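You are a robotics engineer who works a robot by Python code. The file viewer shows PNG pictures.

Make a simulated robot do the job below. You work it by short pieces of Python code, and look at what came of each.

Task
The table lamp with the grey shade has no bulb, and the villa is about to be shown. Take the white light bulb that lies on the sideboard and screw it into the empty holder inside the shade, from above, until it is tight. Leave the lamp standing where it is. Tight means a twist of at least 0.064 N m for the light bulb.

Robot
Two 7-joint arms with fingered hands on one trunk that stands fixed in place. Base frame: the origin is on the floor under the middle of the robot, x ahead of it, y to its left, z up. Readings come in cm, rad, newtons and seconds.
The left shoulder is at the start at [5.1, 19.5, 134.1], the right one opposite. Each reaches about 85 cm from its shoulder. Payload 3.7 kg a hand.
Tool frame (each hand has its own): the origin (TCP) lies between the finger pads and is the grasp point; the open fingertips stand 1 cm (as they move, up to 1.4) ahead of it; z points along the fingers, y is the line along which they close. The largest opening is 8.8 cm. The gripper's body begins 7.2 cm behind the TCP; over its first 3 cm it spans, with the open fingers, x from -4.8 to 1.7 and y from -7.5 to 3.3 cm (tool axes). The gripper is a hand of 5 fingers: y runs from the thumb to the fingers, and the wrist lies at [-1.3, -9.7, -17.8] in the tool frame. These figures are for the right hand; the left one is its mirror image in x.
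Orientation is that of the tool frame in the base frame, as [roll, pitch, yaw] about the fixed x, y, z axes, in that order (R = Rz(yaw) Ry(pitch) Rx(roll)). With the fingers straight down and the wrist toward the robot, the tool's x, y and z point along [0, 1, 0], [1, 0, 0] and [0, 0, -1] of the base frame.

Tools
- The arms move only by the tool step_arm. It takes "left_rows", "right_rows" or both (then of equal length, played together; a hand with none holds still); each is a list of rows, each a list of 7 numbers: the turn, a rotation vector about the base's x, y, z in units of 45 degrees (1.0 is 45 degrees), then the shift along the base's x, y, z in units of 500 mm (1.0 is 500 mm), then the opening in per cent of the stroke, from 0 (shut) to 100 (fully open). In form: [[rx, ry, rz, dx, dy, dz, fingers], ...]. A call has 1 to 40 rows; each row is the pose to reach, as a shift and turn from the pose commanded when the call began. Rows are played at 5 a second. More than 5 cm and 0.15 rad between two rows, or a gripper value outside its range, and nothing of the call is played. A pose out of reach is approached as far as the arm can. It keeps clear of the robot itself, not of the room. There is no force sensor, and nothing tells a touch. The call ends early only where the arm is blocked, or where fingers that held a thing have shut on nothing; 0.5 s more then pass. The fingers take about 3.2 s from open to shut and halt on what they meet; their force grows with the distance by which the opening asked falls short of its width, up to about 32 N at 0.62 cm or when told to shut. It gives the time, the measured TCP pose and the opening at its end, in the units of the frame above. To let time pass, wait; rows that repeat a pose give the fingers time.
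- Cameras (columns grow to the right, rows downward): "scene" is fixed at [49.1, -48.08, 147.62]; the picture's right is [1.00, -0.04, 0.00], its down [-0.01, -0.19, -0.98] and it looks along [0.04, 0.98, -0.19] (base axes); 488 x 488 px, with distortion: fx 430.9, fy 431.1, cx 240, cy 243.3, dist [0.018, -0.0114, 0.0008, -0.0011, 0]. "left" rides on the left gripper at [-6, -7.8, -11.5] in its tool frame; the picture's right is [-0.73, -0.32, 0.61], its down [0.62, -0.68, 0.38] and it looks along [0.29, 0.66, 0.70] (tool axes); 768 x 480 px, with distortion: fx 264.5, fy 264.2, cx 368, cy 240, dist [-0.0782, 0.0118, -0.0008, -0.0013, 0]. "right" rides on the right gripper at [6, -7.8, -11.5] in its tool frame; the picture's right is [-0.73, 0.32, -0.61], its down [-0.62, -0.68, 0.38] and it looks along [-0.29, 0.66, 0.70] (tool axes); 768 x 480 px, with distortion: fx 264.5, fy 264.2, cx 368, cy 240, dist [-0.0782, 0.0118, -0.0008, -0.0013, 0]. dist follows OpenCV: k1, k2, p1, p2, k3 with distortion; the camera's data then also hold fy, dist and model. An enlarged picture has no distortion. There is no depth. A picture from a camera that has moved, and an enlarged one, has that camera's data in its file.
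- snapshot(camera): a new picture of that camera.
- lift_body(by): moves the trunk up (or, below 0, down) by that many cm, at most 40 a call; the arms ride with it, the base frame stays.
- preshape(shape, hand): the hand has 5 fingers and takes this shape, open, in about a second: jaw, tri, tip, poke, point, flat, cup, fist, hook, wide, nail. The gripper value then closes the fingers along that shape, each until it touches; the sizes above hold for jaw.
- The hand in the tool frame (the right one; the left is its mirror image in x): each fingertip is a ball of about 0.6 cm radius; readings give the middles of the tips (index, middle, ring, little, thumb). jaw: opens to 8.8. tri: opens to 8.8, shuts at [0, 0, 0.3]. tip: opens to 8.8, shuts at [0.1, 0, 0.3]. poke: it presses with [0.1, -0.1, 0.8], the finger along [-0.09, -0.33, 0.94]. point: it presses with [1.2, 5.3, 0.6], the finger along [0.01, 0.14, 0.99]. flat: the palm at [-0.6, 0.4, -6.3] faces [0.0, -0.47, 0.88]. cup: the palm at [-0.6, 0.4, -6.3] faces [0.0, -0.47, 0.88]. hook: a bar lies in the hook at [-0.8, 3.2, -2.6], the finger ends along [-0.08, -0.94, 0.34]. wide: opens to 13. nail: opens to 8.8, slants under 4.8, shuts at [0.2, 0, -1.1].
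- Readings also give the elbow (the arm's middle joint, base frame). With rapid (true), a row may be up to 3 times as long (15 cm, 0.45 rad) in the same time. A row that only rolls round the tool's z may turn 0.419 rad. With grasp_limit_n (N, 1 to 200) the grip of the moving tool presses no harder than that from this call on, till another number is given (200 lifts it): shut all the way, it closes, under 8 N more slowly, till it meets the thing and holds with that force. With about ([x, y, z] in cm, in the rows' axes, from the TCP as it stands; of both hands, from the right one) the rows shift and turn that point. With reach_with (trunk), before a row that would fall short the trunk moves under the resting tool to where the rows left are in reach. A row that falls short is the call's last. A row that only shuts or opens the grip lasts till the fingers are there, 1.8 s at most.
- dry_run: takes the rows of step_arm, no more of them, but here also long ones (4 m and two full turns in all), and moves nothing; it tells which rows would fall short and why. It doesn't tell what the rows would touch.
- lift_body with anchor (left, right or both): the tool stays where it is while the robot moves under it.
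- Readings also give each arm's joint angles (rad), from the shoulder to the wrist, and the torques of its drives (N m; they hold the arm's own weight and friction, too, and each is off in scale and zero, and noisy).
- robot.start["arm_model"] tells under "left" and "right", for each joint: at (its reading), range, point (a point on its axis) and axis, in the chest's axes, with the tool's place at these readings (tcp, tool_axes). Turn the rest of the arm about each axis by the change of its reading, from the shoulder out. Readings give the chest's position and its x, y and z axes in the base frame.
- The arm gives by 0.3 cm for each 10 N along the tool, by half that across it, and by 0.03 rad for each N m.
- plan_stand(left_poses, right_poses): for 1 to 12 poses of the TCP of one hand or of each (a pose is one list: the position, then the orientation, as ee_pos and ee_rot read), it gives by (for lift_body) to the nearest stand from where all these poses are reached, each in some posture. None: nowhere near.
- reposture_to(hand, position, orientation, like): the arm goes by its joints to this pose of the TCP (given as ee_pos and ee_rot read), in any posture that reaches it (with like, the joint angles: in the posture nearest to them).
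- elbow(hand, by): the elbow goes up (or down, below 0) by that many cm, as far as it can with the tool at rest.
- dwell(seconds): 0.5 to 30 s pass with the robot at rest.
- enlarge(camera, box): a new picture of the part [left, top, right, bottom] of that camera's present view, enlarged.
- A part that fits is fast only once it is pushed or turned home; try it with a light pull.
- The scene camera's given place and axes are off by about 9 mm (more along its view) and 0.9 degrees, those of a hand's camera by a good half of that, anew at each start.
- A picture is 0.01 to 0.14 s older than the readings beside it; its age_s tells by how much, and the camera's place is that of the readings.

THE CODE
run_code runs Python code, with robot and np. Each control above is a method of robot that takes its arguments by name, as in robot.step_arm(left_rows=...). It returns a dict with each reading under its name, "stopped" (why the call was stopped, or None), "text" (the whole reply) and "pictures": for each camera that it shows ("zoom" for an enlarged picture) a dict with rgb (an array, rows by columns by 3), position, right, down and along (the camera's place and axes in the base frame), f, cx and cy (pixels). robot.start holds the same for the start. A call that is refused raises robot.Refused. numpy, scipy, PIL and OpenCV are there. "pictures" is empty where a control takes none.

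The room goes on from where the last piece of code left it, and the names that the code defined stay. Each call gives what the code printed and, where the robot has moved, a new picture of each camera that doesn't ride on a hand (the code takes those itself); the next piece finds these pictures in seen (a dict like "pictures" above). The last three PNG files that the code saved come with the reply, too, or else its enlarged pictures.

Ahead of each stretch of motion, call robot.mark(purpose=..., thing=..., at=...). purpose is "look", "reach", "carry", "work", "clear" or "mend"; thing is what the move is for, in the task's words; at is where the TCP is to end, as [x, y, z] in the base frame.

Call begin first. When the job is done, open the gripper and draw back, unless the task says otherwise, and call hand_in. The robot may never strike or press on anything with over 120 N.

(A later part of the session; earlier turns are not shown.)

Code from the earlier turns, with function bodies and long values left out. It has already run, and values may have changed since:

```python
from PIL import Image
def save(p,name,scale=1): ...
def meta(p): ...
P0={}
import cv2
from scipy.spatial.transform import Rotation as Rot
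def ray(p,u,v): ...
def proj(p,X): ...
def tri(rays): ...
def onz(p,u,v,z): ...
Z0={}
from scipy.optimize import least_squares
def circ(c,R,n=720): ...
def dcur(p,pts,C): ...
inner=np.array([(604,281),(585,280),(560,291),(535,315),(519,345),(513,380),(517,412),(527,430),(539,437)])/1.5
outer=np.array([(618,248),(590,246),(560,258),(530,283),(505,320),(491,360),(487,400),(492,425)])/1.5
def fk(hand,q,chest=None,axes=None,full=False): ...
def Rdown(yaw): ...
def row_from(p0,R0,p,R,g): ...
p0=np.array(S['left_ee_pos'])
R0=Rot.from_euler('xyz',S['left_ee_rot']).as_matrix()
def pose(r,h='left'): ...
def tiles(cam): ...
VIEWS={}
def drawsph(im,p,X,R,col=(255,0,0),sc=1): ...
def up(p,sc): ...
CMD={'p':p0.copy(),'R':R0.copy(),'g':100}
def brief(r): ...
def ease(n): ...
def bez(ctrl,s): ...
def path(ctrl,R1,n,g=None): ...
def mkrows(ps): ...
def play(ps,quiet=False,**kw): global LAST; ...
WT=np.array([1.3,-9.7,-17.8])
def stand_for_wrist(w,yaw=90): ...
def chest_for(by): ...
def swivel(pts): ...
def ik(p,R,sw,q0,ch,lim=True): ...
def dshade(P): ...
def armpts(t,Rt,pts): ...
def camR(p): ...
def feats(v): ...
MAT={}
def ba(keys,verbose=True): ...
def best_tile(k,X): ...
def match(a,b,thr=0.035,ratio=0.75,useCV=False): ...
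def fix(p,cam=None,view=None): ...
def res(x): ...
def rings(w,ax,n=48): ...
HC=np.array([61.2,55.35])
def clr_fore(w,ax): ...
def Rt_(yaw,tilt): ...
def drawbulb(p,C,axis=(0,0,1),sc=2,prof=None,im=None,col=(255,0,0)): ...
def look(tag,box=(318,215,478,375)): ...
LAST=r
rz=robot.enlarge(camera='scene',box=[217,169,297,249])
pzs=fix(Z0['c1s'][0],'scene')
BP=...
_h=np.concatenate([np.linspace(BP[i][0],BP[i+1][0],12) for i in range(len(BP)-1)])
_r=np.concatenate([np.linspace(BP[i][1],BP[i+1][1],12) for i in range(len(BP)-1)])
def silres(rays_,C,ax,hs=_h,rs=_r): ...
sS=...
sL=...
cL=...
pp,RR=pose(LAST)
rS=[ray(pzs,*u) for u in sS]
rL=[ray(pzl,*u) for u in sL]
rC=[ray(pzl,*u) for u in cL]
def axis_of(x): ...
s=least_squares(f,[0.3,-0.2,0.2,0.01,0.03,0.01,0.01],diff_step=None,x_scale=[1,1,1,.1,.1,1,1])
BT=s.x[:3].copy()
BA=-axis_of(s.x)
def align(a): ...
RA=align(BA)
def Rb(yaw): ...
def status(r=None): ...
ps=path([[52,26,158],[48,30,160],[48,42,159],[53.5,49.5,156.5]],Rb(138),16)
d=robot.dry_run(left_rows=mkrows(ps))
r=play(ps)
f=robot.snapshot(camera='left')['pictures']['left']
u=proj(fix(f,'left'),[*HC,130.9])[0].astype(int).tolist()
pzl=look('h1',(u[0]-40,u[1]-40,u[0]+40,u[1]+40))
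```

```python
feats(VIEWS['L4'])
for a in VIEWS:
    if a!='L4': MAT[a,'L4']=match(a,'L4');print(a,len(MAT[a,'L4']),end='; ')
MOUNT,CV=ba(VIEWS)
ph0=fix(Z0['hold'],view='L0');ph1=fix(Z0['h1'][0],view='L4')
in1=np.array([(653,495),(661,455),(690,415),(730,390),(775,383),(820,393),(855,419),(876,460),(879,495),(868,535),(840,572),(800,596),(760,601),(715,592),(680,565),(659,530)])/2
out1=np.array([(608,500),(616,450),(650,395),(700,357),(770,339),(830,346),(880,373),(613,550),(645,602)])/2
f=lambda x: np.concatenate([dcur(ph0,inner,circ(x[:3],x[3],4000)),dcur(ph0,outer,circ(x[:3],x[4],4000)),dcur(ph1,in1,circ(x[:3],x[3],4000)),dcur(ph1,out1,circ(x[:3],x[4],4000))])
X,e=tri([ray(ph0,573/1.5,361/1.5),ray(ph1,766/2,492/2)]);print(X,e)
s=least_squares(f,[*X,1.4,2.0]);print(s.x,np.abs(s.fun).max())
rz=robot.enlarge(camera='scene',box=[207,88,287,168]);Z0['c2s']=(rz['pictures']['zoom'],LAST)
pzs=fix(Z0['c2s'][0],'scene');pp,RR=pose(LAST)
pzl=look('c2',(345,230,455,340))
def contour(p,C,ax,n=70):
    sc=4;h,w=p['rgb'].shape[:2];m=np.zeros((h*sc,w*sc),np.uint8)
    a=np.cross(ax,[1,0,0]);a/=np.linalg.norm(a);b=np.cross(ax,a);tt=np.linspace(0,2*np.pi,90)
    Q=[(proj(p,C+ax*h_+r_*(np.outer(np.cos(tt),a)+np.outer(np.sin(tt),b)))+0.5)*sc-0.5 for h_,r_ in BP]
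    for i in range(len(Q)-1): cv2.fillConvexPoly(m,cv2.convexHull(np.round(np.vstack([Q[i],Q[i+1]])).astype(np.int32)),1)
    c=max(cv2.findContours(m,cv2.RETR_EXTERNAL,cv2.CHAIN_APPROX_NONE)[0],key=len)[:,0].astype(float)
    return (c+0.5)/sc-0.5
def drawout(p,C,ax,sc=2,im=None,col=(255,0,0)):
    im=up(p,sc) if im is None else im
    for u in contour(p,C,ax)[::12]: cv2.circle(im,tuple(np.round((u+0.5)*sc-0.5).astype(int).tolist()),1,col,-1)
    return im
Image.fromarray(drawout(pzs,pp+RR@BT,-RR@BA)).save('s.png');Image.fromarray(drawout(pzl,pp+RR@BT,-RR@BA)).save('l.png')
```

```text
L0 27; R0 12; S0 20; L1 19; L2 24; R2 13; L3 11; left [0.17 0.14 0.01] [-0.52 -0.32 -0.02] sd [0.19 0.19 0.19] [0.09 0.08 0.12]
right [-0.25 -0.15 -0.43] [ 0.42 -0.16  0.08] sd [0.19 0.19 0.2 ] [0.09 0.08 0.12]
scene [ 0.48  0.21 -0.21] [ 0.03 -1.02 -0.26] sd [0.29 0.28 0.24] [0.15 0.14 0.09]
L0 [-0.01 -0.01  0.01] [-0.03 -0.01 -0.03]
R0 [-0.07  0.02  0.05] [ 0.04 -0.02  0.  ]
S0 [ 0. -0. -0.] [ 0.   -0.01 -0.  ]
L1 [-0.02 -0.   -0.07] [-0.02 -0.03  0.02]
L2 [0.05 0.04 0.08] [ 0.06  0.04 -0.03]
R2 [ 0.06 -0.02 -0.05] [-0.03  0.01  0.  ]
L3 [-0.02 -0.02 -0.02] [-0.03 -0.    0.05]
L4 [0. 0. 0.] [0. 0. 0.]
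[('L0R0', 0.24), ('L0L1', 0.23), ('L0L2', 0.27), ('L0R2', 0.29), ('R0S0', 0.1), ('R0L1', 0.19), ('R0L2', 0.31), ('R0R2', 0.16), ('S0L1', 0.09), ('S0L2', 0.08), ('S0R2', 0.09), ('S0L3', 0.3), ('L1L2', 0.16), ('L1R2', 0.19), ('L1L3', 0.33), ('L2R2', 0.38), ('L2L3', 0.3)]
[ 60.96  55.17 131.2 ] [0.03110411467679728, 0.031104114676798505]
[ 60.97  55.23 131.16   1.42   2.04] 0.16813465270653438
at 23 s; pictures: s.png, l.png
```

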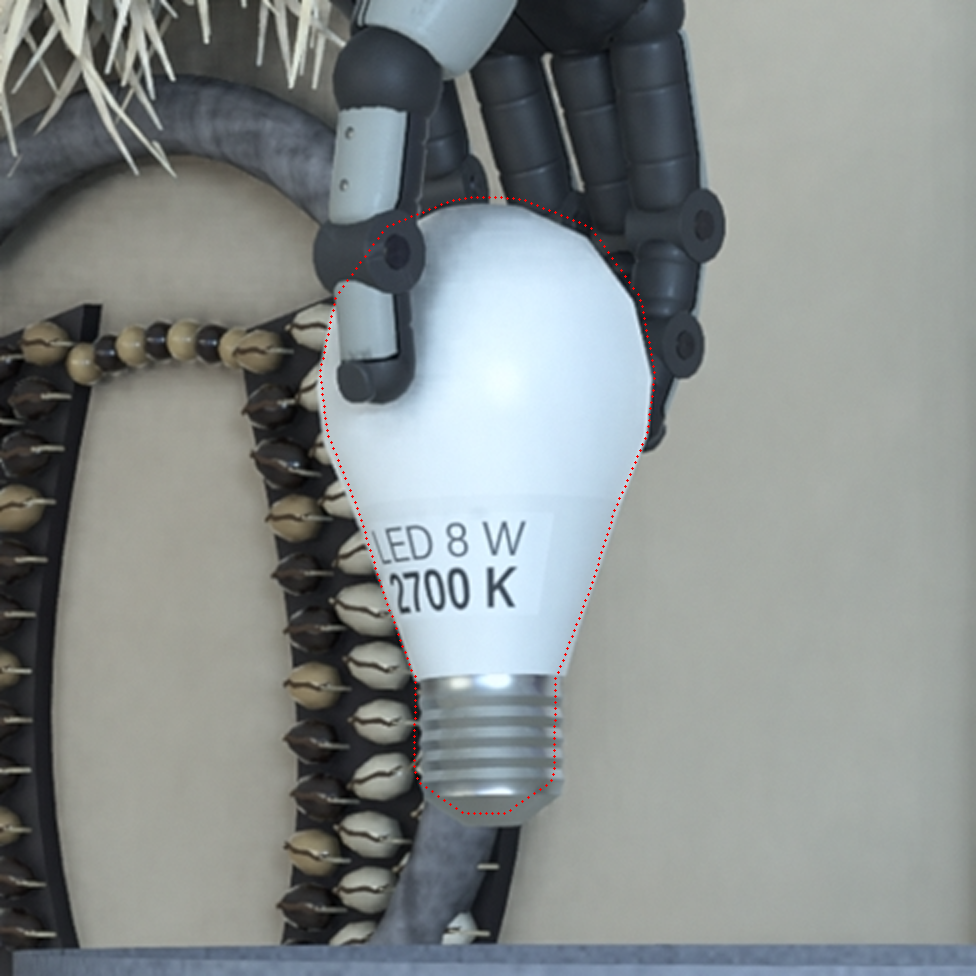

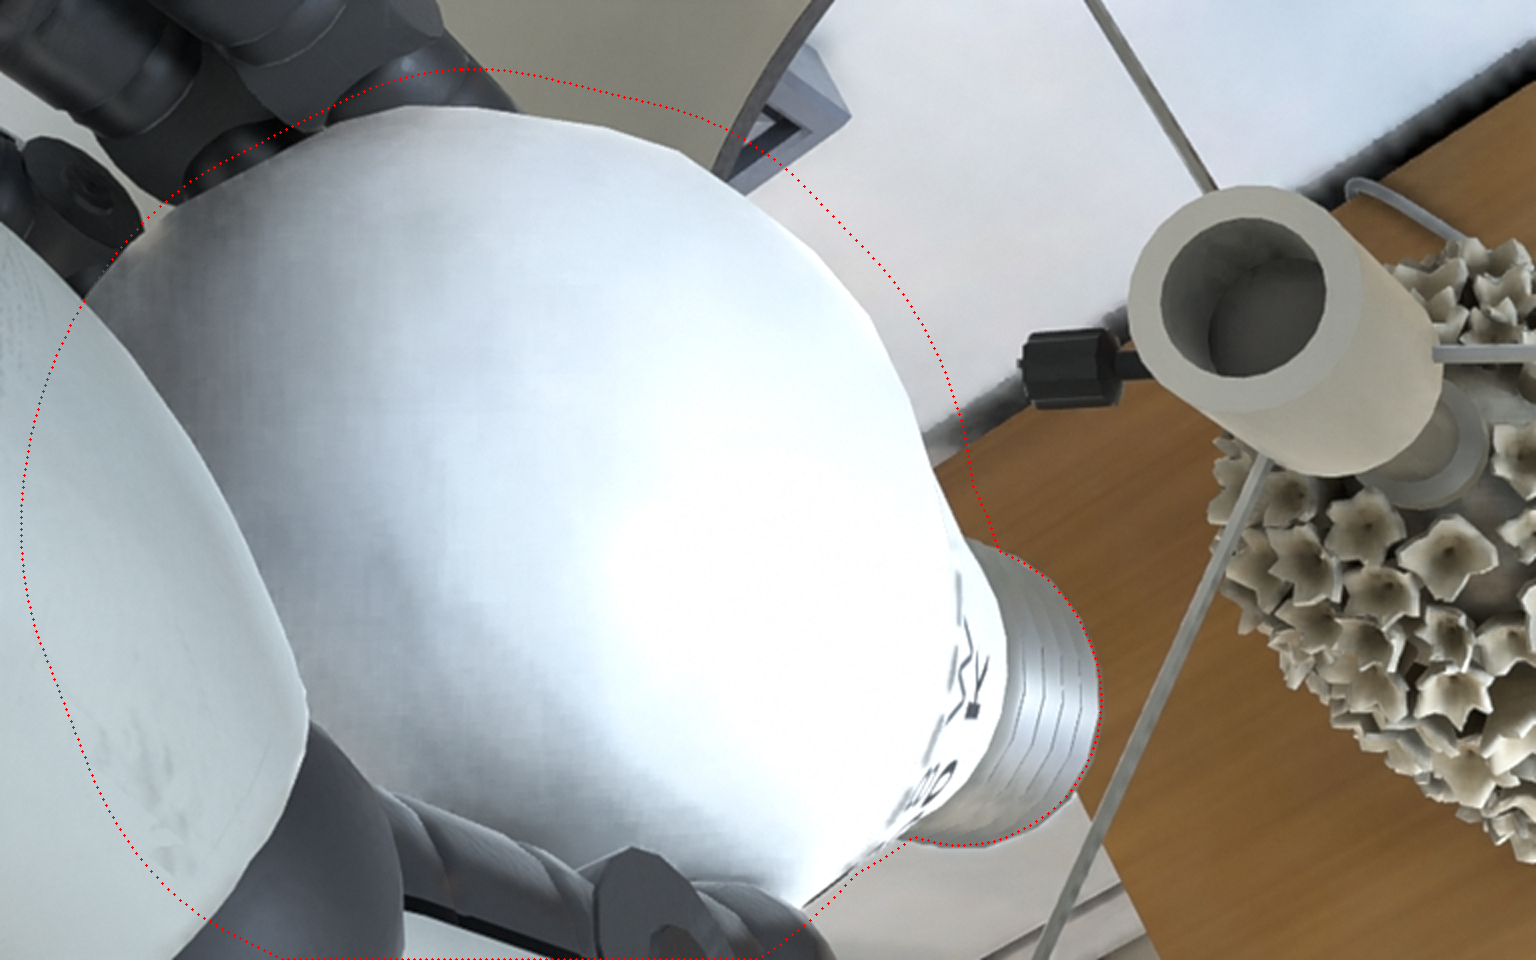

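```python
MR=R0.T@camR(P0['left']);MP=R0.T@(np.array(P0['left']['position'])-p0)
def toolpose(praw):
    R=camR(praw)@MR.T;return np.array(praw['position'])-R@MP,R
for k in ['g0','g1','c1','h1','c2']:
    a,Ra=toolpose(Z0[k][0]);b,Rb_=pose(Z0[k][1]);print(k,a,a-b,np.degrees(Rot.from_matrix(Ra@Rb_.T).as_rotvec()))
print(toolpose(VIEWS['L4']['full'])[0],[toolpose(t_)[0] for t_ in VIEWS['L4']['tiles'][::2]])
for k in ['L1','L2','L3']: print(k,VIEWS[k]['read']['left_ee_pos'],toolpose(VIEWS[k]['full'])[0],[toolpose(t_)[0] for t_ in VIEWS[k]['tiles'][::4]])
ph1=fix(Z0['h1'][0],'left')
f=lambda x: np.concatenate([dcur(ph0,inner,circ(x[:3],x[3],4000)),dcur(ph0,outer,circ(x[:3],x[4],4000)),dcur(ph1,in1,circ(x[:3],x[3],4000)),dcur(ph1,out1,circ(x[:3],x[4],4000))])
X,e=tri([ray(ph0,573/1.5,361/1.5),ray(ph1,766/2,492/2)]);print(X,e)
s=least_squares(f,[*X,1.4,2.0]);print('holder',s.x,np.abs(s.fun).max())
sL=np.array([(87,298),(140,235),(220,185),(320,131),(410,106),(490,109),(605,127),(680,151),(750,197),(865,315),(910,400),(935,475),(860,857),(805,905)])/2
cL=np.array([(975,540),(1020,556),(1060,585),(1090,635),(1103,700),(1095,755),(1070,800),(1025,835),(975,849),(915,842)])/2
sS=np.array([(440,208),(490,203),(540,211),(590,239),(635,300),(653,380),(649,435),(622,500),(590,600),(566,672),(420,675),(395,615),(358,505),(325,425),(320,370),(422,745),(421,770),(564,745),(563,775),(490,826)])/2
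pp,RR=toolpose(Z0['c2'][0])
rS=[ray(pzs,*u) for u in sS];rL=[ray(pzl,*u) for u in sL];rC=[ray(pzl,*u) for u in cL]
def f(x):
    C=pp+RR@x[:3];ax=RR@axis_of(x)
    return np.r_[silres(rS,C+[x[5],0,x[6]],ax),silres(rL,C,ax)+0.01,silres(rC,C,ax),x[5:7]*0.2]
s=least_squares(f,[0.3,-0.2,0.2,0.01,0.03,0.01,0.01],x_scale=[1,1,1,.1,.1,1,1]);print(np.round(s.x,3).tolist(),np.round(s.fun,2))
BT=s.x[:3].copy();BA=-axis_of(s.x);print('cap in tool',BT+7*BA,'tilt',np.degrees(s.x[3:5]))
Image.fromarray(drawout(pzl,pp+RR@BT,-RR@BA)).save('l.png')
```

```text
g0 [76.55 26.55 94.35] [-0.01 -0.19  0.08] [0.02 0.02 0.02]
g1 [76.55 26.32 94.41] [ 0.12 -0.05  0.08] [ 0.02 -0.08  0.  ]
c1 [ 54.06  24.93 141.83] [ 0.06 -0.11  0.05] [ 0.03 -0.15  0.07]
h1 [ 53.32  49.52 156.61] [-0.11  0.1  -0.1 ] [ 0.09 -0.11  0.06]
c2 [ 53.32  49.52 156.61] [-0.11  0.1  -0.1 ] [ 0.09 -0.11  0.06]
[ 53.32  49.52 156.61] [array([ 53.32,  49.52, 156.61]), array([ 53.32,  49.52, 156.61]), array([ 53.32,  49.52, 156.61]), array([ 53.32,  49.52, 156.61]), array([ 53.32,  49.52, 156.61])]
L1 [36.87, 25.89, 133.03] [ 37.    25.91 133.07] [array([ 37.  ,  25.91, 133.07]), array([ 37.  ,  25.91, 133.07]), array([ 37.  ,  25.91, 133.07])]
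L2 [37.42, 26.06, 122.78] [ 37.28  25.96 122.77] [array([ 37.28,  25.96, 122.77]), array([ 37.28,  25.96, 122.77]), array([ 37.28,  25.96, 122.77])]
L3 [76.21, 25.35, 101.94] [ 76.31  25.38 101.93] [array([ 76.31,  25.38, 101.93]), array([ 76.31,  25.38, 101.93]), array([ 76.31,  25.38, 101.93])]
[ 60.96  55.17 131.2 ] [0.03110411467679728, 0.031104114676798505]
holder [ 60.97  55.23 131.16   1.42   2.04] 0.16813465270653438
[0.419, -0.285, 0.159, -0.034, 0.035, 0.189, 0.087] [ 0.06  0.02  0.06 -0.01 -0.02  0.01  0.04  0.01 -0.02  0.   -0.04 -0.02 -0.05  0.01  0.03  0.02  0.05  0.01  0.01  0.14 -0.01  0.   -0.01 -0.   -0.02 -0.01
  0.    0.    0.01 -0.01  0.01 -0.04 -0.08  0.   -0.01  0.04  0.04  0.   -0.02 -0.    0.01  0.02  0.02  0.03  0.04  0.02]
cap in tool [ 0.18 -0.04  7.15] tilt [-1.93  2.02]
at 23 s; pictures: l.png
```

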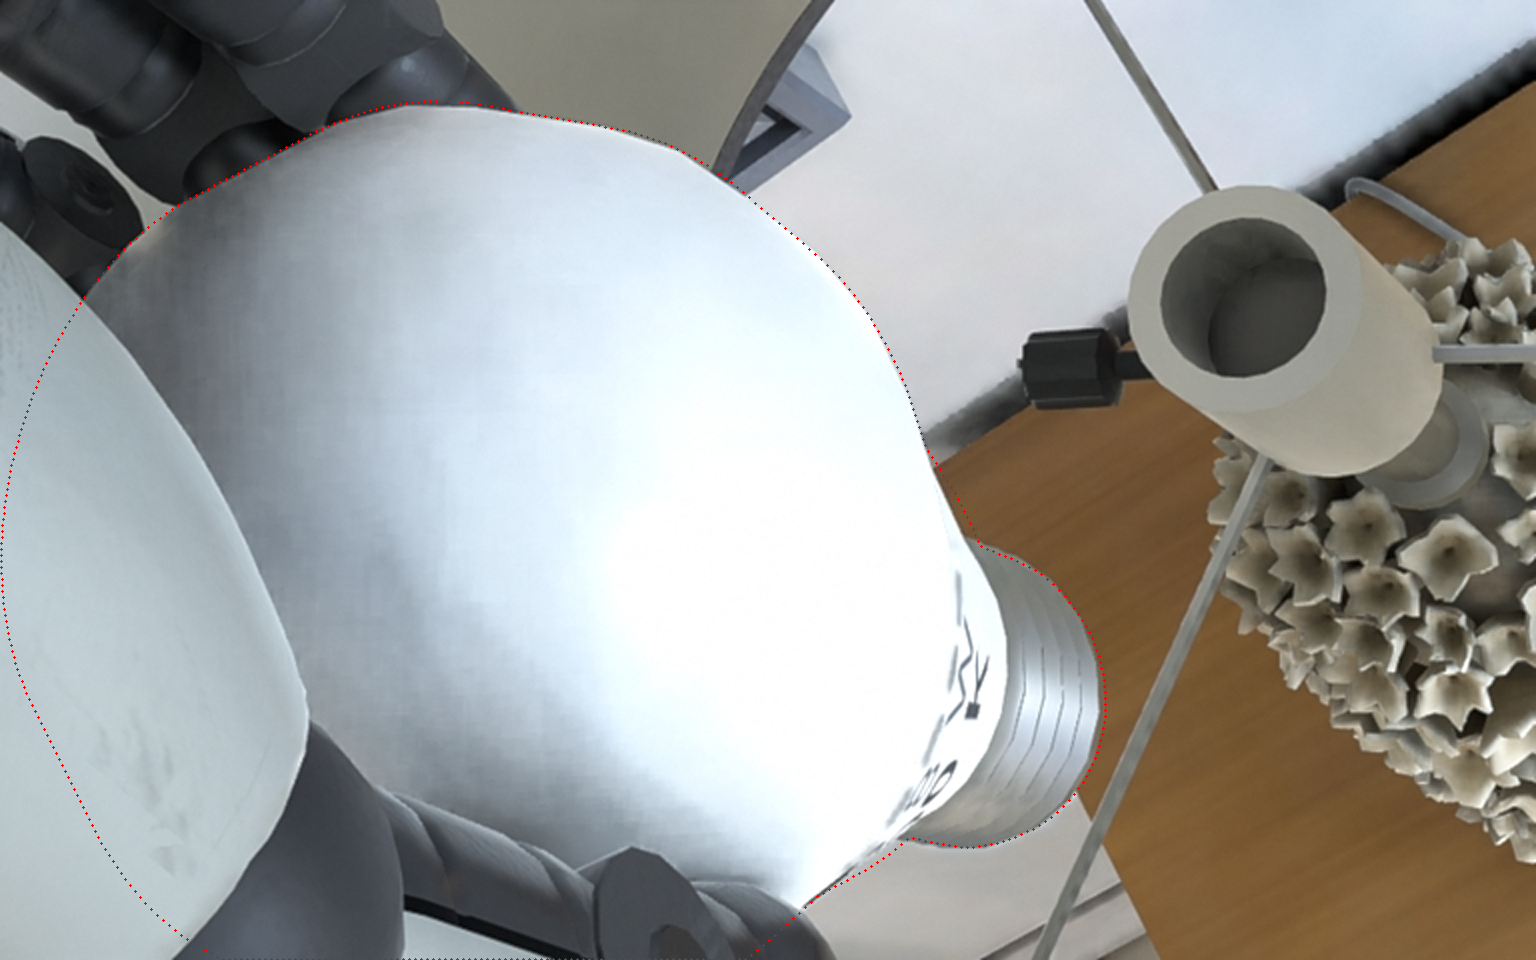

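```python
H=np.array([60.97,55.21,131.17]);HC=np.array([61.05,55.28]);RIMZ=146.35;RIM=circ([*HC,RIMZ],17.15,720)
RA=align(BA)
def at(yaw,gz,dxy=(0,0)):
    R=Rb(yaw);return np.array([H[0]+dxy[0],H[1]+dxy[1],gz])-R@BT,R
r=robot.elbow(hand='left',by=7);LAST=r;brief(r);status();print(r['text'][:200])
p1,R1=at(168,140.6)
ps=path([[58,53.5,150],p1+[0,0,4],p1],R1,12)
pe,Re=at(168,137.5);pf,Rf=at(125,137.5);pg,Rg=at(80,137.5)
d=robot.dry_run(left_rows=mkrows(ps+[(pe,Re,0),(pf,Rf,0),(pg,Rg,0)]));print(d['text'])
assert 'every row' in d['text']
robot.mark(purpose='carry',thing='white light bulb',at=pe.tolist())
r=play(ps);status()
f=robot.snapshot(camera='left')['pictures']['left'];save(f,'f.png',1.5)
pzl=look('c3',(345,230,455,340));pp,RR=toolpose(Z0['c3'][0]);print(pp,CMD['p'],np.degrees(Rot.from_matrix(RR@CMD['R'].T).as_rotvec()))
def drawhold(im,p,H,sc=2):
    for rr in (1.42,2.04):
        for u in proj(p,circ(H,rr,80)): cv2.circle(im,tuple(np.round((u+0.5)*sc-0.5).astype(int).tolist()),1,(0,255,0),-1)
    return im
Image.fromarray(drawhold(drawout(pzl,pp+RR@BT,-RR@BA),pzl,H)).save('l.png')
```

```text
stopped None
  time_s 23.9
  left_ee_pos [53.49, 49.36, 156.55]
  left_ee_rot [-3.09, 0.013, 2.412]
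  left_gripper_width 5.18
  left_fingertips [[-0.45, 2.99, 0.35], [0.84, 3.05, 0.29], [2.31, 2.61, 0.01], [3.57, 2.67, -0.97], [-0.12, -3.57, 0.26]]
  left_joint angles [2.702, 0.73, -2.555, 0.972, 1.819, -1.496, 0.747]
  left_joint torques [13.92, -10.8, 4.63, -4.11, -0.27, 0.57, 0.01]
  left_elbow [18.54, 40.44, 162.04]
  right_ee_pos [36.2, 4.97, 161.55]
  chest position [3.3, -0.08, 139.87]
  trunk travel left (down, up) [-41.6, 0.0]
swivel 66 forearm-rim 20.7 stretch 59.4 globe [ 52.98  49.42 156.4 ] cap [ 53.15  49.12 149.41] yaw 138.2
time_s: 23.9
left_ee_pos: [53.49, 49.36, 156.55]
left_ee_rot: [-3.09, 0.013, 2.412]
left_gripper_width: 5.18
left_shape: jaw
left_fingertips: [[-0.45, 2.99, 0.35], [0.84, 3.05, 0.29], [2.31, 2.61, 0.0
every row is in reach
left fingertips at the last pose, as now bent (base frame): [[64.0, 53.7, 137.2], [64.4, 55.0, 137.3], [64.2, 56.5, 137.6], [64.5, 57.7, 138.7], [57.7, 55.2, 137.5]]
  stopped None
  time_s 26.9
  left_ee_pos [61.51, 55.26, 140.81]
  left_ee_rot [-3.102, -0.036, 2.931]
  left_gripper_width 5.33
  left_fingertips [[-0.45, 2.99, 0.35], [0.84, 3.05, 0.29], [2.31, 2.61, 0.01], [3.57, 2.67, -0.97], [0.07, -3.65, 0.29]]
  left_joint angles [2.075, 0.677, -2.129, 0.557, 1.398, -1.548, 1.108]
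  left_joint torques [20.49, -5.69, 2.96, -2.54, -0.4, 0.42, 0.02]
  left_elbow [29.78, 38.03, 151.79]
  right_ee_pos [36.2, 5.02, 161.55]
  chest position [3.31, -0.03, 139.92]
  trunk travel left (down, up) [-41.6, 0.0]
swivel 71 forearm-rim 4.6 stretch 63.2 globe [ 61.04  55.06 140.68] cap [ 61.01  55.04 133.68] yaw 167.9
[ 61.38  55.33 140.8 ] [ 61.44  55.41 140.73] [-0.04  0.15  0.13]
at 27 s; pictures: scene, f.png, l.png
```

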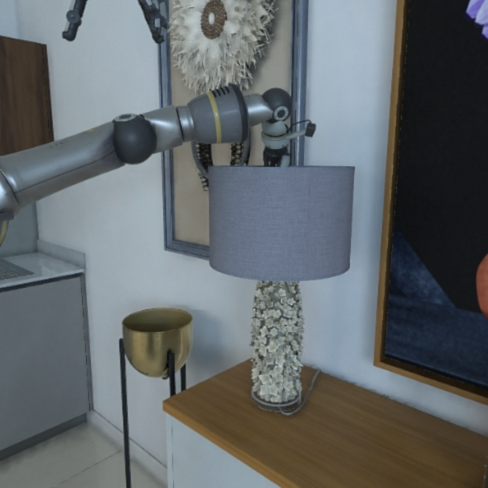

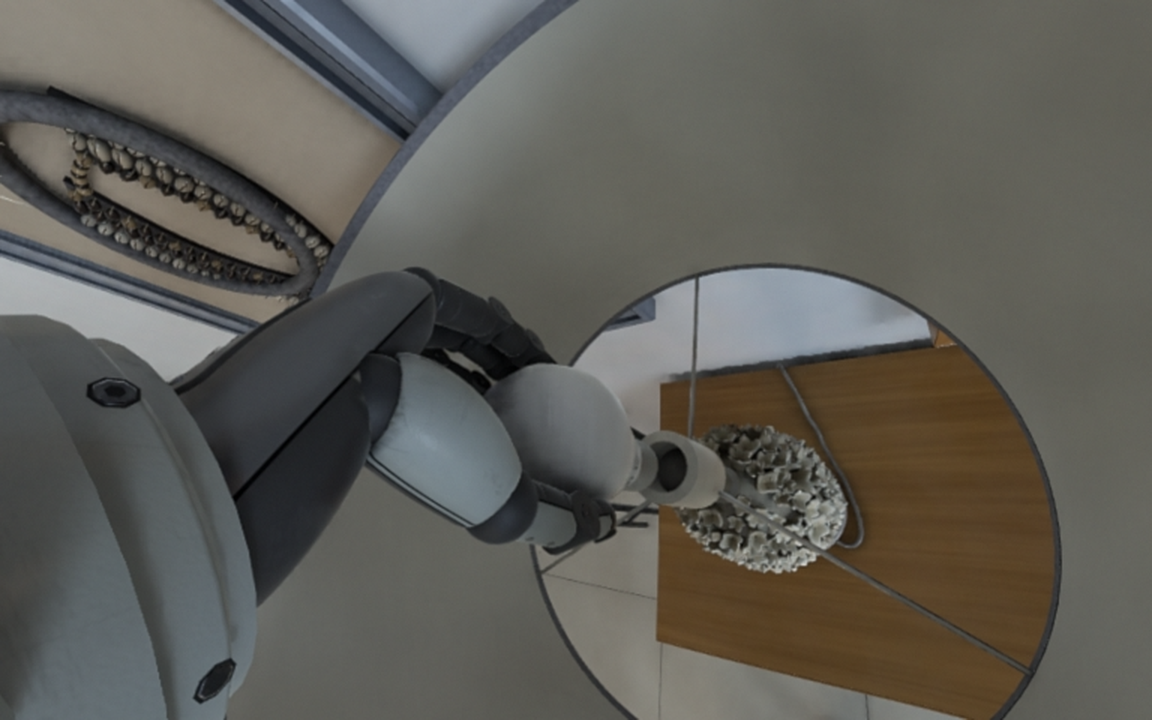

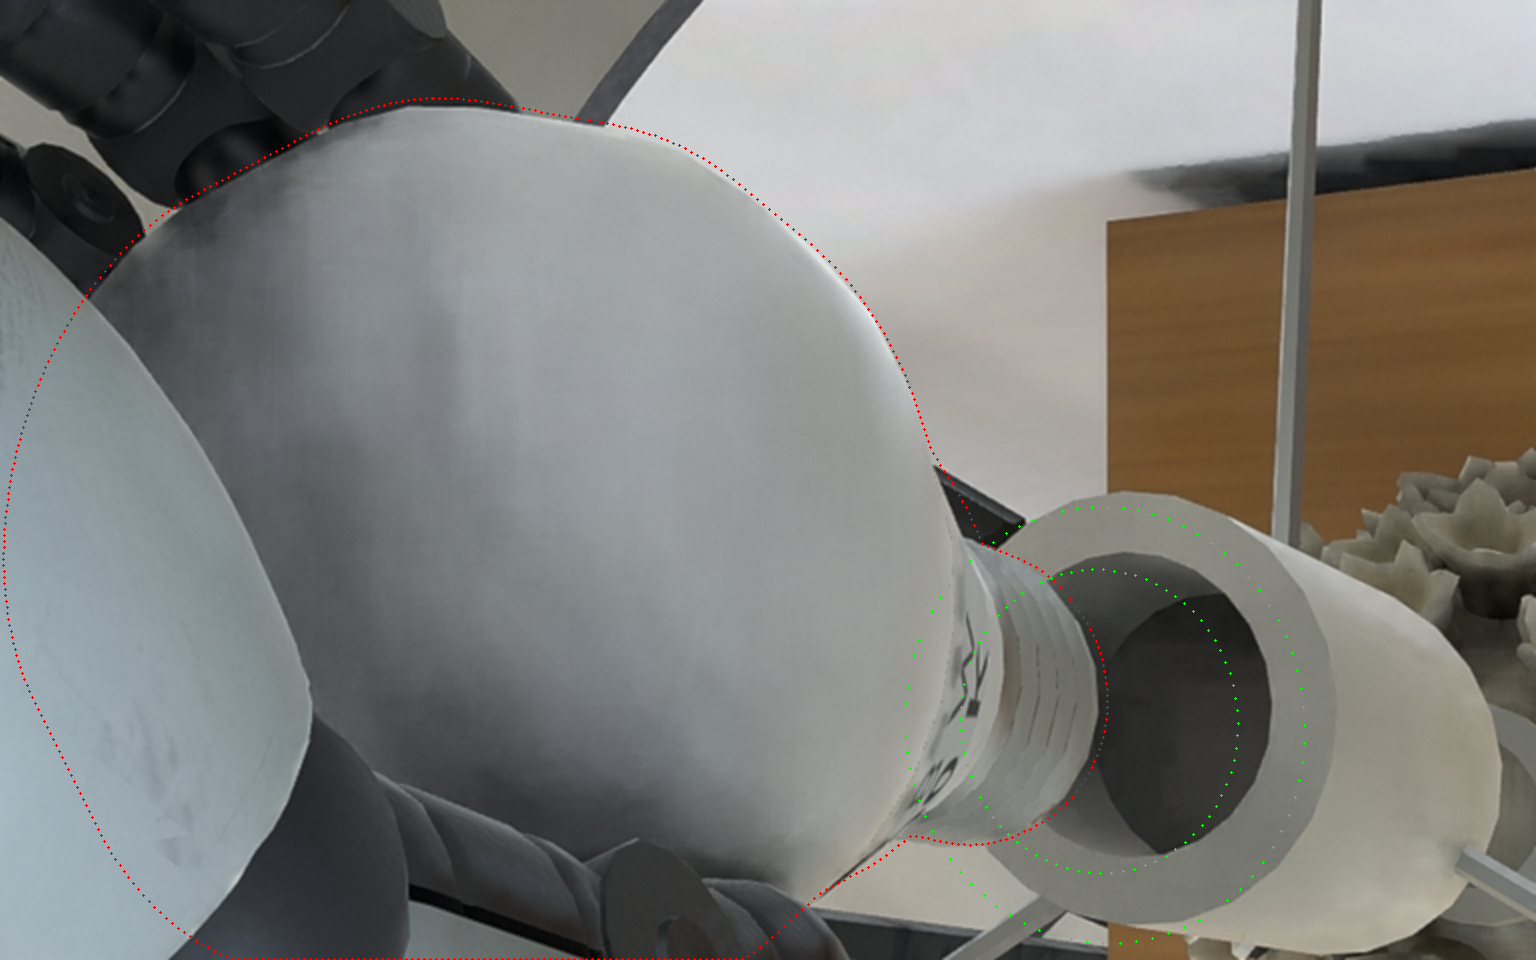

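```python
in2=np.array([(1055,575),(1090,558),(1125,552),(1160,556),(1197,569),(1227,593),(1252,626),(1267,667),(1271,708),(1266,750),(1250,790),(1227,822),(1196,844),(1160,856),(1122,856),(1085,846),(1052,823)])/2
out2=np.array([(1030,521),(1075,499),(1125,491),(1180,498),(1230,519),(1275,556),(1307,601),(1329,655),(1336,715),(1328,772),(1307,828),(1272,872),(1228,904),(1178,921),(1125,922),(1072,908),(1022,879),(990,850)])/2
HV=[(fix(Z0['hold'],view='L0'),inner,outer),(fix(Z0['h1'][0],'left'),in1,out1),(fix(Z0['c3'][0],'left'),in2,out2)]
def fit_holder(HV,sm=0.15):
    D=[(np.array(p['position']),camR(p),np.array([ray(p,*u)[1] for u in a]).reshape(-1,3),np.array([ray(p,*u)[1] for u in b]).reshape(-1,3)) for p,a,b in HV]
    def f(x):
        out=[x[5:8]/sm,x[8:11]/0.0015]
        for n,(o,R,da,db) in enumerate(D):
            e=x[11+6*n:17+6*n];o2=o+R@x[5:8]+e[:3];dR=Rot.from_rotvec(R@x[8:11]+e[3:]).as_matrix()
            for dd,rr in ((da,x[3]),(db,x[4])):
                dd=dd@dR.T;X=o2+dd*((x[2]-o2[2])/dd[:,2])[:,None];out.append((np.linalg.norm(X[:,:2]-x[:2],axis=1)-rr)/0.015)
            out+= [e[:3]/0.06,e[3:]/0.001]
        return np.concatenate(out)
    s=least_squares(f,np.r_[H,1.42,2.04,np.zeros(6+6*len(D))]);sd=np.sqrt(np.diag(np.linalg.inv(s.jac.T@s.jac)))
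    print('holder',s.x[:5],sd[:5],'mount',s.x[5:8],np.degrees(s.x[8:11]),'cost',s.cost)
    for n,(o,R,_,_) in enumerate(D):
        e=s.x[11+6*n:17+6*n];dR=Rot.from_rotvec(R@s.x[8:11]+e[3:]).as_matrix()
        print(n,e[:3],'holder as seen by this view',o+dR.T@(s.x[:3]-(o+R@s.x[5:8]+e[:3])))
    return s.x
xh=fit_holder(HV)
sL=np.array([(92,298),(146,236),(225,185),(325,132),(412,107),(492,109),(605,127),(682,152),(750,197),(865,315),(910,400),(935,475),(860,860),(810,905)])/2
cL=np.array([(975,541),(1020,560),(1055,588),(1085,635),(1098,700),(1092,755),(1067,800),(1025,833),(975,847),(915,840)])/2
rL=[ray(pzl,*u) for u in sL];rC=[ray(pzl,*u) for u in cL]
x0=np.r_[BT,BA[:2]/BA[2]]
def f(x):
    C=pp+RR@x[:3];ax=RR@axis_of(x)
    return np.r_[silres(rL,C,ax)+0.01,silres(rC,C,ax),(x[2]-x0[2])*0.1]
s=least_squares(f,x0,x_scale=[1,1,1,.1,.1]);print(np.round(s.x,3).tolist(),np.round(s.fun,2))
BT2=s.x[:3].copy();BA2=-axis_of(s.x);print('cap in tool',BT2+7*BA2,'tilt',np.degrees(s.x[3:5]),'cap world',pp+RR@(BT2+7*BA2),'globe',pp+RR@BT2)
```

```text
holder [ 61.24  55.3  130.9    1.43   2.03] [0.11 0.09 0.21 0.01 0.01] mount [-0.   -0.1   0.07] [-0.04  0.04  0.01] cost 32.92515033314951
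0 [-0.02  0.02  0.02] holder as seen by this view [ 61.2   55.29 130.92]
1 [ 0.1  -0.04 -0.03] holder as seen by this view [ 61.01  55.33 130.96]
2 [-0.07  0.02  0.01] holder as seen by this view [ 61.26  55.19 130.91]
[0.457, -0.263, 0.223, -0.028, 0.037] [-0.01 -0.   -0.   -0.   -0.01 -0.    0.01  0.01  0.01 -0.01  0.   -0.03 -0.05  0.03 -0.    0.03  0.02 -0.01 -0.02  0.    0.01  0.02  0.01  0.01  0.01]
cap in tool [ 0.26 -0.    7.22] tilt [-1.62  2.13] cap world [ 60.81  55.18 133.6 ] globe [ 60.87  55.16 140.6 ]
at 27 s; pictures: none, as the robot has not moved
```

```python
BT,BA=BT2,BA2;RA=align(BA);H=np.array([61.25,55.22,130.91]);HC=np.array([61.2,55.33]);RIM=circ([*HC,146.3],17.15,720)
OFF=np.array([0.06,0.06,-0.05])   # commanded minus reached
def at(yaw,gz,dxy=(0,0)):
    R=Rb(yaw);return np.array([H[0]+dxy[0],H[1]+dxy[1],gz])-R@BT+OFF,R
p1,R1=at(168,138.15)
r=play(path([p1+[0,0,1.8],p1],R1,5));status()
def check(tag,box=(345,230,455,340)):
    global pzl,pp,RR
    pzl=look(tag,box);pp,RR=toolpose(Z0[tag][0]);print('pic pose',pp,'cmd-off',CMD['p']-OFF,'rot err',np.degrees(Rot.from_matrix(RR@CMD['R'].T).as_rotvec()),'globe',pp+RR@BT)
    Image.fromarray(drawhold(drawout(pzl,pp+RR@BT,-RR@BA),pzl,H)).save('l.png')
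check('c4')
```

```text
stopped None
  time_s 28.4
  left_ee_pos [61.83, 55.43, 138.28]
  left_ee_rot [-3.104, -0.028, 2.931]
  left_gripper_width 5.33
  left_fingertips [[-0.45, 2.99, 0.35], [0.84, 3.05, 0.29], [2.31, 2.61, 0.01], [3.57, 2.67, -0.97], [0.07, -3.65, 0.29]]
  left_joint angles [2.054, 0.723, -2.121, 0.648, 1.381, -1.52, 1.18]
  left_joint torques [20.38, -6.16, 3.38, -2.79, -0.38, 0.34, 0.03]
  left_elbow [29.52, 39.75, 150.92]
  right_ee_pos [36.18, 5.06, 161.55]
  chest position [3.16, -0.05, 140.0]
  trunk travel left (down, up) [-41.6, 0.0]
swivel 72 forearm-rim 2.8 stretch 62.6 globe [ 61.32  55.26 138.08] cap [ 61.32  55.26 131.08] yaw 167.9
pic pose [ 61.72  55.33 138.32] cmd-off [ 61.76  55.39 138.35] rot err [ 0.06 -0.05  0.14] globe [ 61.21  55.16 138.12]
at 28 s; pictures: scene, l.png
```

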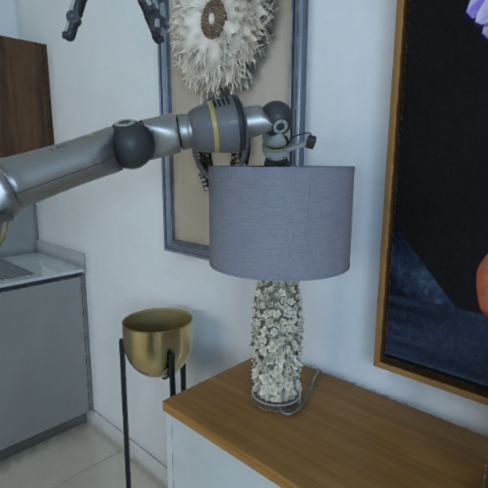

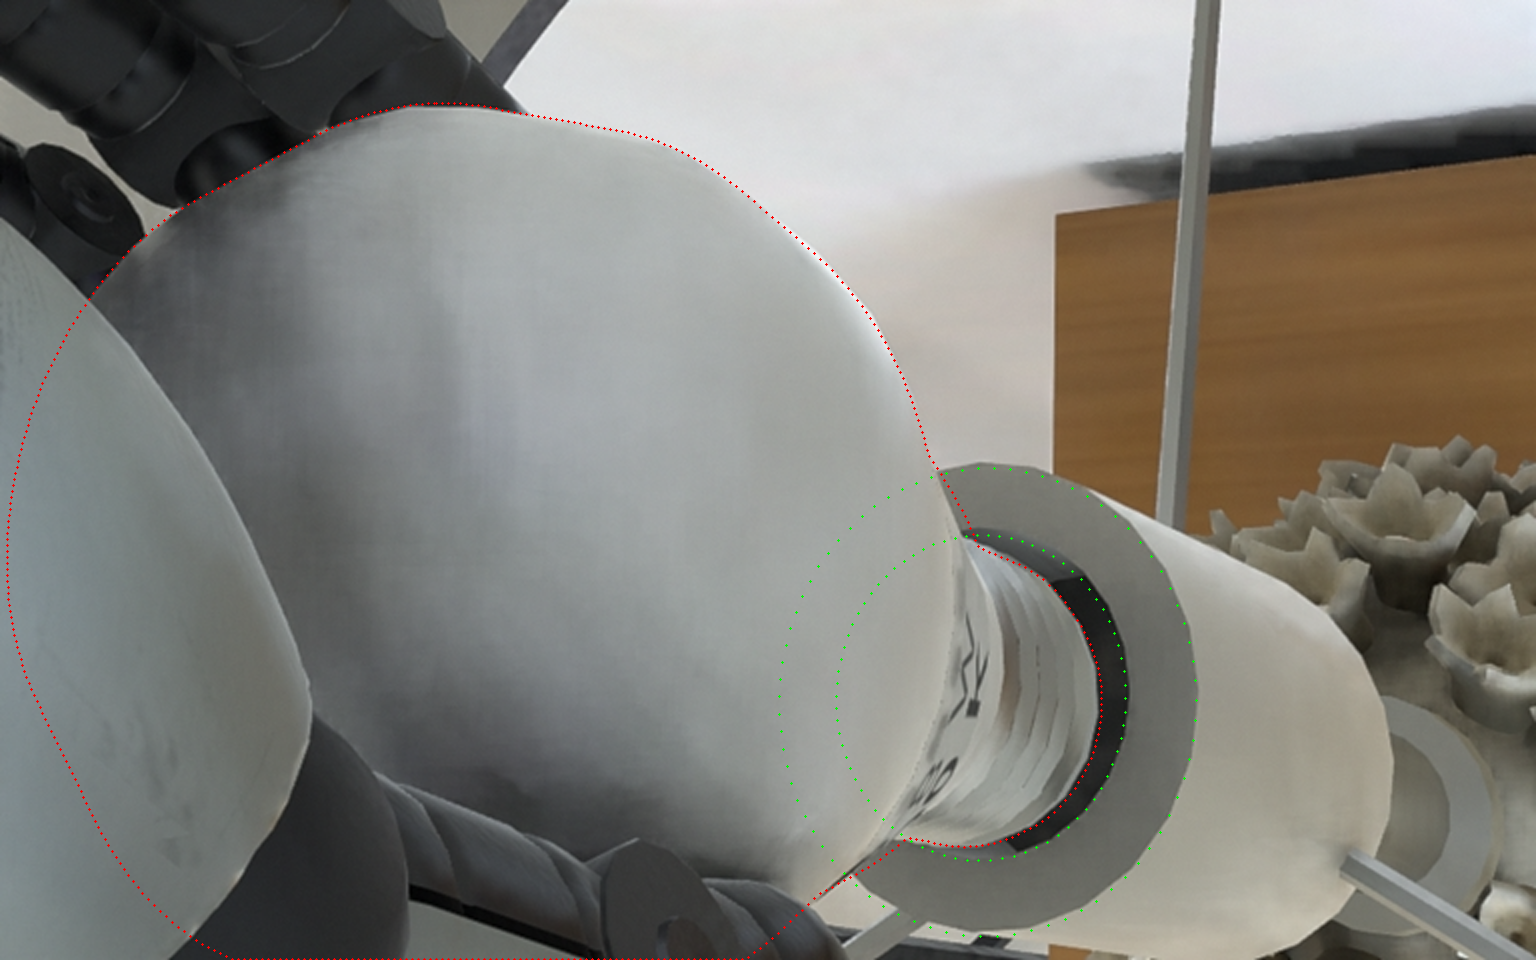

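```python
def armpic():
    rz=robot.enlarge(camera='scene',box=[170,60,330,220]);pz=fix(rz['pictures']['zoom'],'scene');im=up(pz,2)
    ch=(np.array(LAST['chest position']),np.array(LAST['chest axes']))
    t,Rt,pts=fk('left',LAST['left_joint angles'],*ch,True);p_,R_=pose(LAST);w=p_+R_@WT;ax=pts[4]-pts[5];ax/=np.linalg.norm(ax)
    for c in rings(w,ax)+[RIM]: cv2.polylines(im,[np.round(proj(pz,c)*2+0.5).astype(np.int32)],True,(255,0,0),1)
    Image.fromarray(im).save('arm.png');print(w,ax)
armpic()
```

```text
[ 59.17  46.77 156.46] [-0.98 -0.14 -0.15]
at 28 s; pictures: arm.png
```

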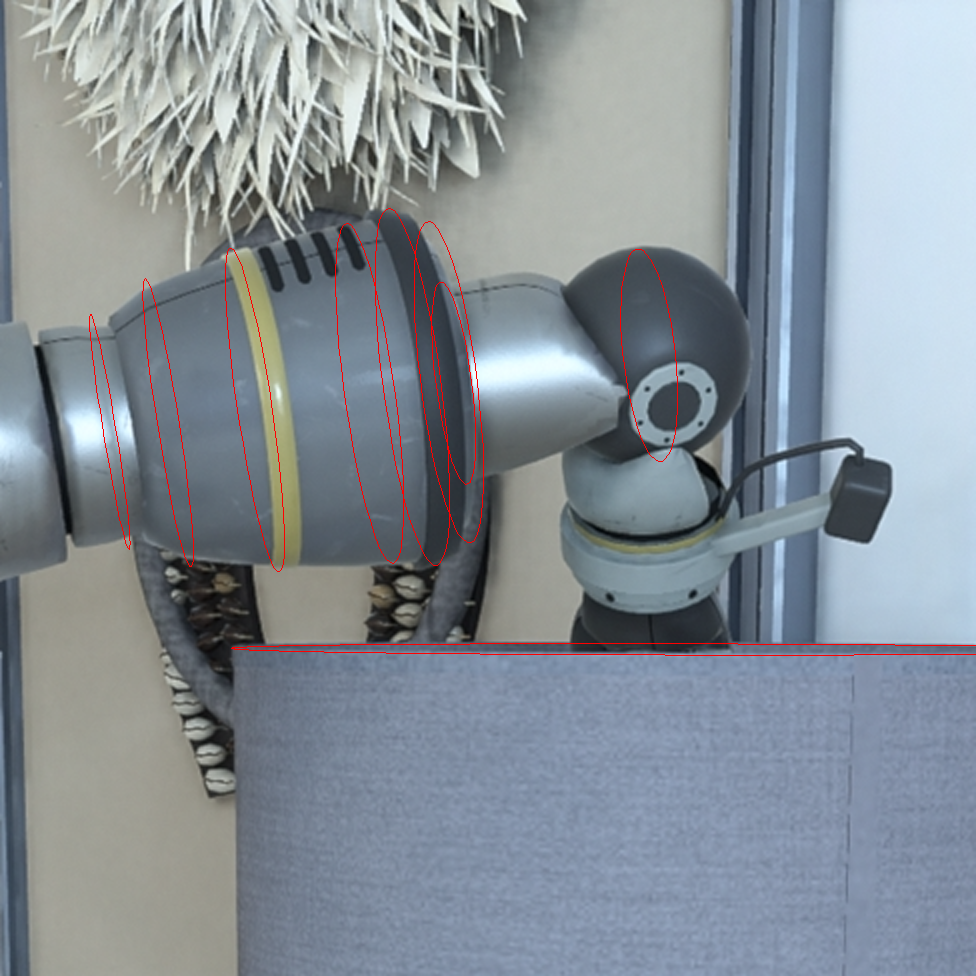

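```python
OFF=OFF+[0.07,0.05,0]
def wrench(r,ref):
    ch=(np.array(r['chest position']),np.array(r['chest axes']));q=np.array(r['left_joint angles']);t0,R0_=fk('left',q,*ch);J=[]
    for i in range(7):
        dq=q.copy();dq[i]+=1e-4;t1,R1_=fk('left',dq,*ch);J.append((t1-t0)/1e-4/100)
    J=np.array(J);dt=np.array(r['left_joint torques'])-np.array(ref['left_joint torques']);W=1/np.array([.7,.7,.4,.4,.07,.07,.04])
    return -np.linalg.lstsq(J*W[:,None],dt*W,rcond=None)[0],dt
REF=LAST
for gz in [137.6,137.25,136.9]:
    p1,R1=at(168,gz);r=play(path([p1],R1,2),quiet=True);F,dt=wrench(r,REF);print(gz,'force on hand',F,dt,r['left_gripper_width']);status();check('i%g'%gz)
    if F[2]>2 or r['stopped']: break
```

```text
137.6 force on hand [-0.45 -0.29  0.39] [-0.78 -0.32  0.24 -0.34 -0.01  0.1  -0.04] 5.33
swivel 72 forearm-rim 2.5 stretch 62.5 globe [ 61.21  55.18 137.61] cap [ 61.21  55.18 130.61] yaw 167.9
pic pose [ 61.78  55.27 137.87] cmd-off [ 61.76  55.39 137.8 ] rot err [ 0.14 -0.03  0.19] globe [ 61.27  55.1  137.67]
137.25 force on hand [-0.34 -0.12 -0.09] [-0.27 -0.23  0.23 -0.2  -0.02  0.08 -0.01] 5.33
swivel 72 forearm-rim 2.1 stretch 62.5 globe [ 61.37  55.27 137.22] cap [ 61.37  55.27 130.22] yaw 167.9
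pic pose [ 61.87  55.33 137.46] cmd-off [ 61.76  55.39 137.45] rot err [0.12 0.12 0.14] globe [ 61.36  55.16 137.26]
136.9 force on hand [-2.17  0.38  4.15] [-2.97 -0.43  0.27  0.63  0.47  0.26  0.03] 5.26
swivel 72 forearm-rim 2.0 stretch 62.5 globe [ 61.32  55.27 137.03] cap [ 61.33  55.27 130.03] yaw 168.0
pic pose [ 61.8   55.34 137.25] cmd-off [ 61.76  55.39 137.1 ] rot err [ 0.02 -0.01  0.05] globe [ 61.29  55.17 137.05]
at 31 s; pictures: scene, l.png
```

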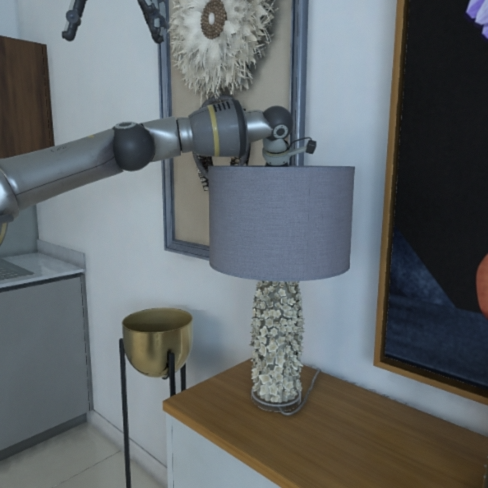

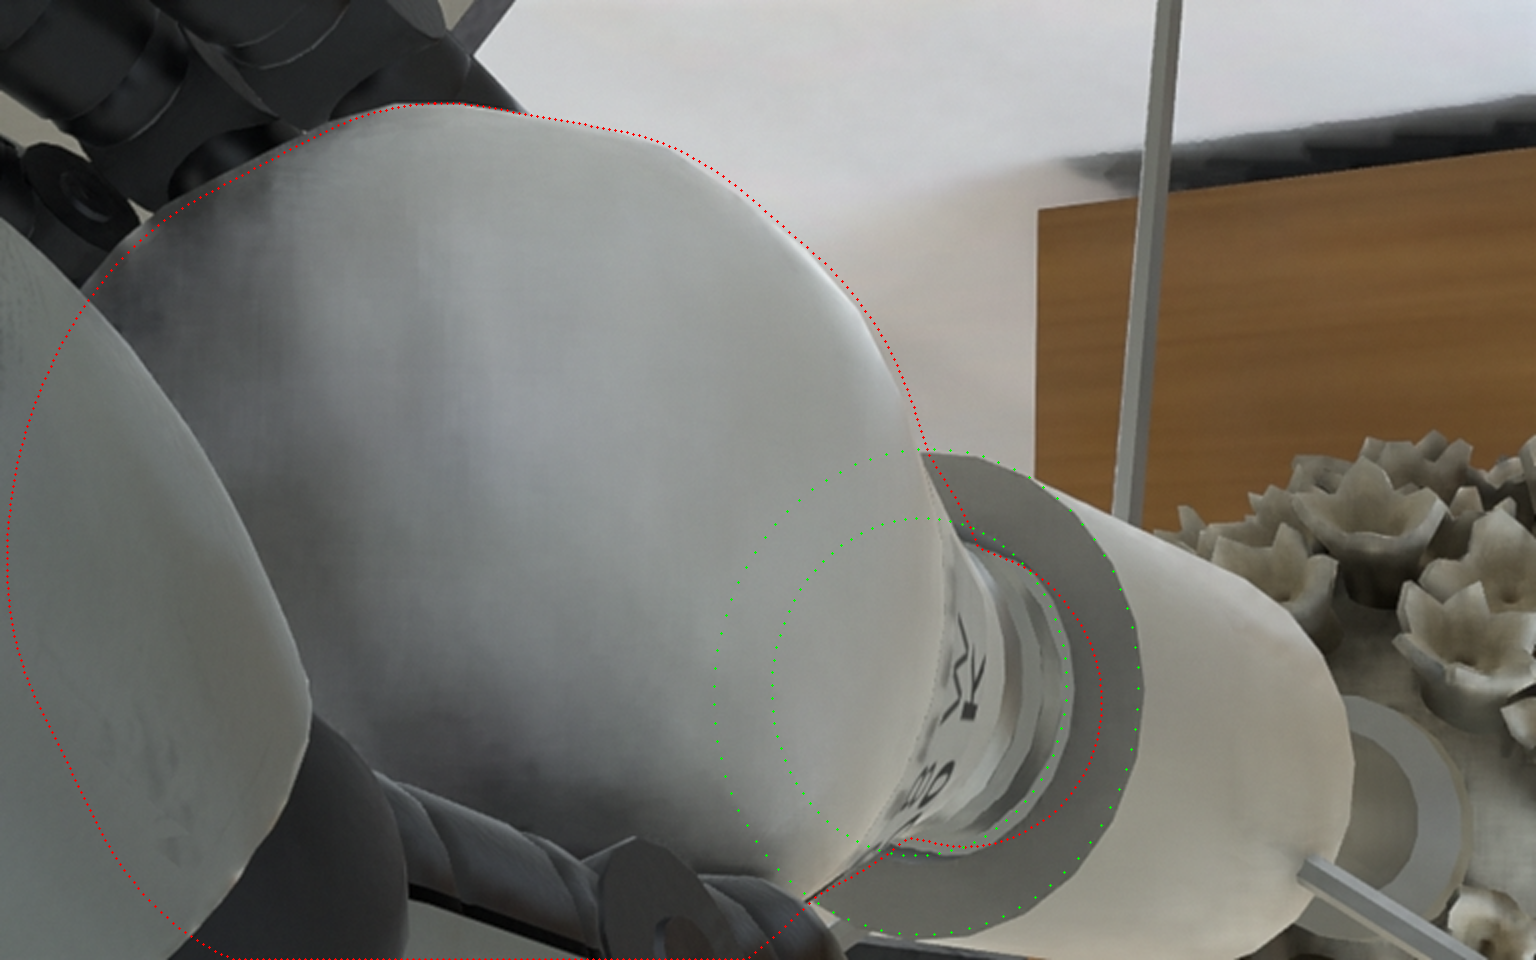

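```python
def trap(n):
    v=np.minimum(1,np.minimum(np.arange(1,n+1),np.arange(n,0,-1))/2.5);return np.cumsum(v)/v.sum()
def turn(y0,y1,z0,z1,g,maxstep=8.3):
    n=2
    while np.max(np.diff(np.r_[0,trap(n)]))*abs(y1-y0)>maxstep: n+=1
    return [(*at(y0+(y1-y0)*s,z0+(z1-z0)*s),g) for s in trap(n)]
ps=turn(168,82,136.9,136.82,0)
d=robot.dry_run(left_rows=mkrows(ps));print(len(ps),d['text'][:200])
assert 'every row' in d['text']
robot.mark(purpose='work',thing='white light bulb',at=ps[-1][0].tolist())
r=play(ps);status();check('t1');print([l for l in r['text'].split('\n') if 'allow' in l])
f=robot.snapshot(camera='left')['pictures']['left'];save(f,'f.png',1.5)
```

```text
12 every row is in reach
left fingertips at the last pose, as now bent (base frame): [[64.5, 53.9, 136.6], [64.8, 55.3, 136.6], [64.6, 56.7, 137.0], [64.8, 57.9, 138.0], [58.1, 55.3, 136.9]]
  stopped None
  time_s 33.6
  left_ee_pos [61.45, 54.88, 137.2]
  left_ee_rot [-3.104, -0.029, 1.434]
  left_gripper_width 5.26
  left_fingertips [[-0.49, 2.93, 0.32], [0.94, 3.14, 0.29], [2.31, 2.61, 0.01], [3.57, 2.67, -0.97], [0.12, -3.6, 0.26]]
  left_joint angles [1.983, 0.967, -1.799, 0.689, 1.866, -1.25, -0.452]
  left_joint torques [15.57, -7.94, 4.51, -0.52, 0.52, 0.7, 0.04]
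  left_elbow [24.94, 44.94, 147.83]
  right_ee_pos [36.26, 4.98, 161.64]
  chest position [3.23, 0.02, 140.05]
  trunk travel left (down, up) [-41.6, 0.0]
swivel 92 forearm-rim 1.0 stretch 62.3 globe [ 61.24  55.38 137.  ] cap [ 61.24  55.38 130.  ] yaw 82.2
pic pose [ 61.51  54.66 137.21] cmd-off [ 61.45  54.72 137.02] rot err [ 0.   -0.14  0.27] globe [ 61.31  55.16 137.01]
["left joints allow a turn about the tool's z of: [0.175, -1.745]"]
at 34 s; pictures: scene, l.png, f.png
```

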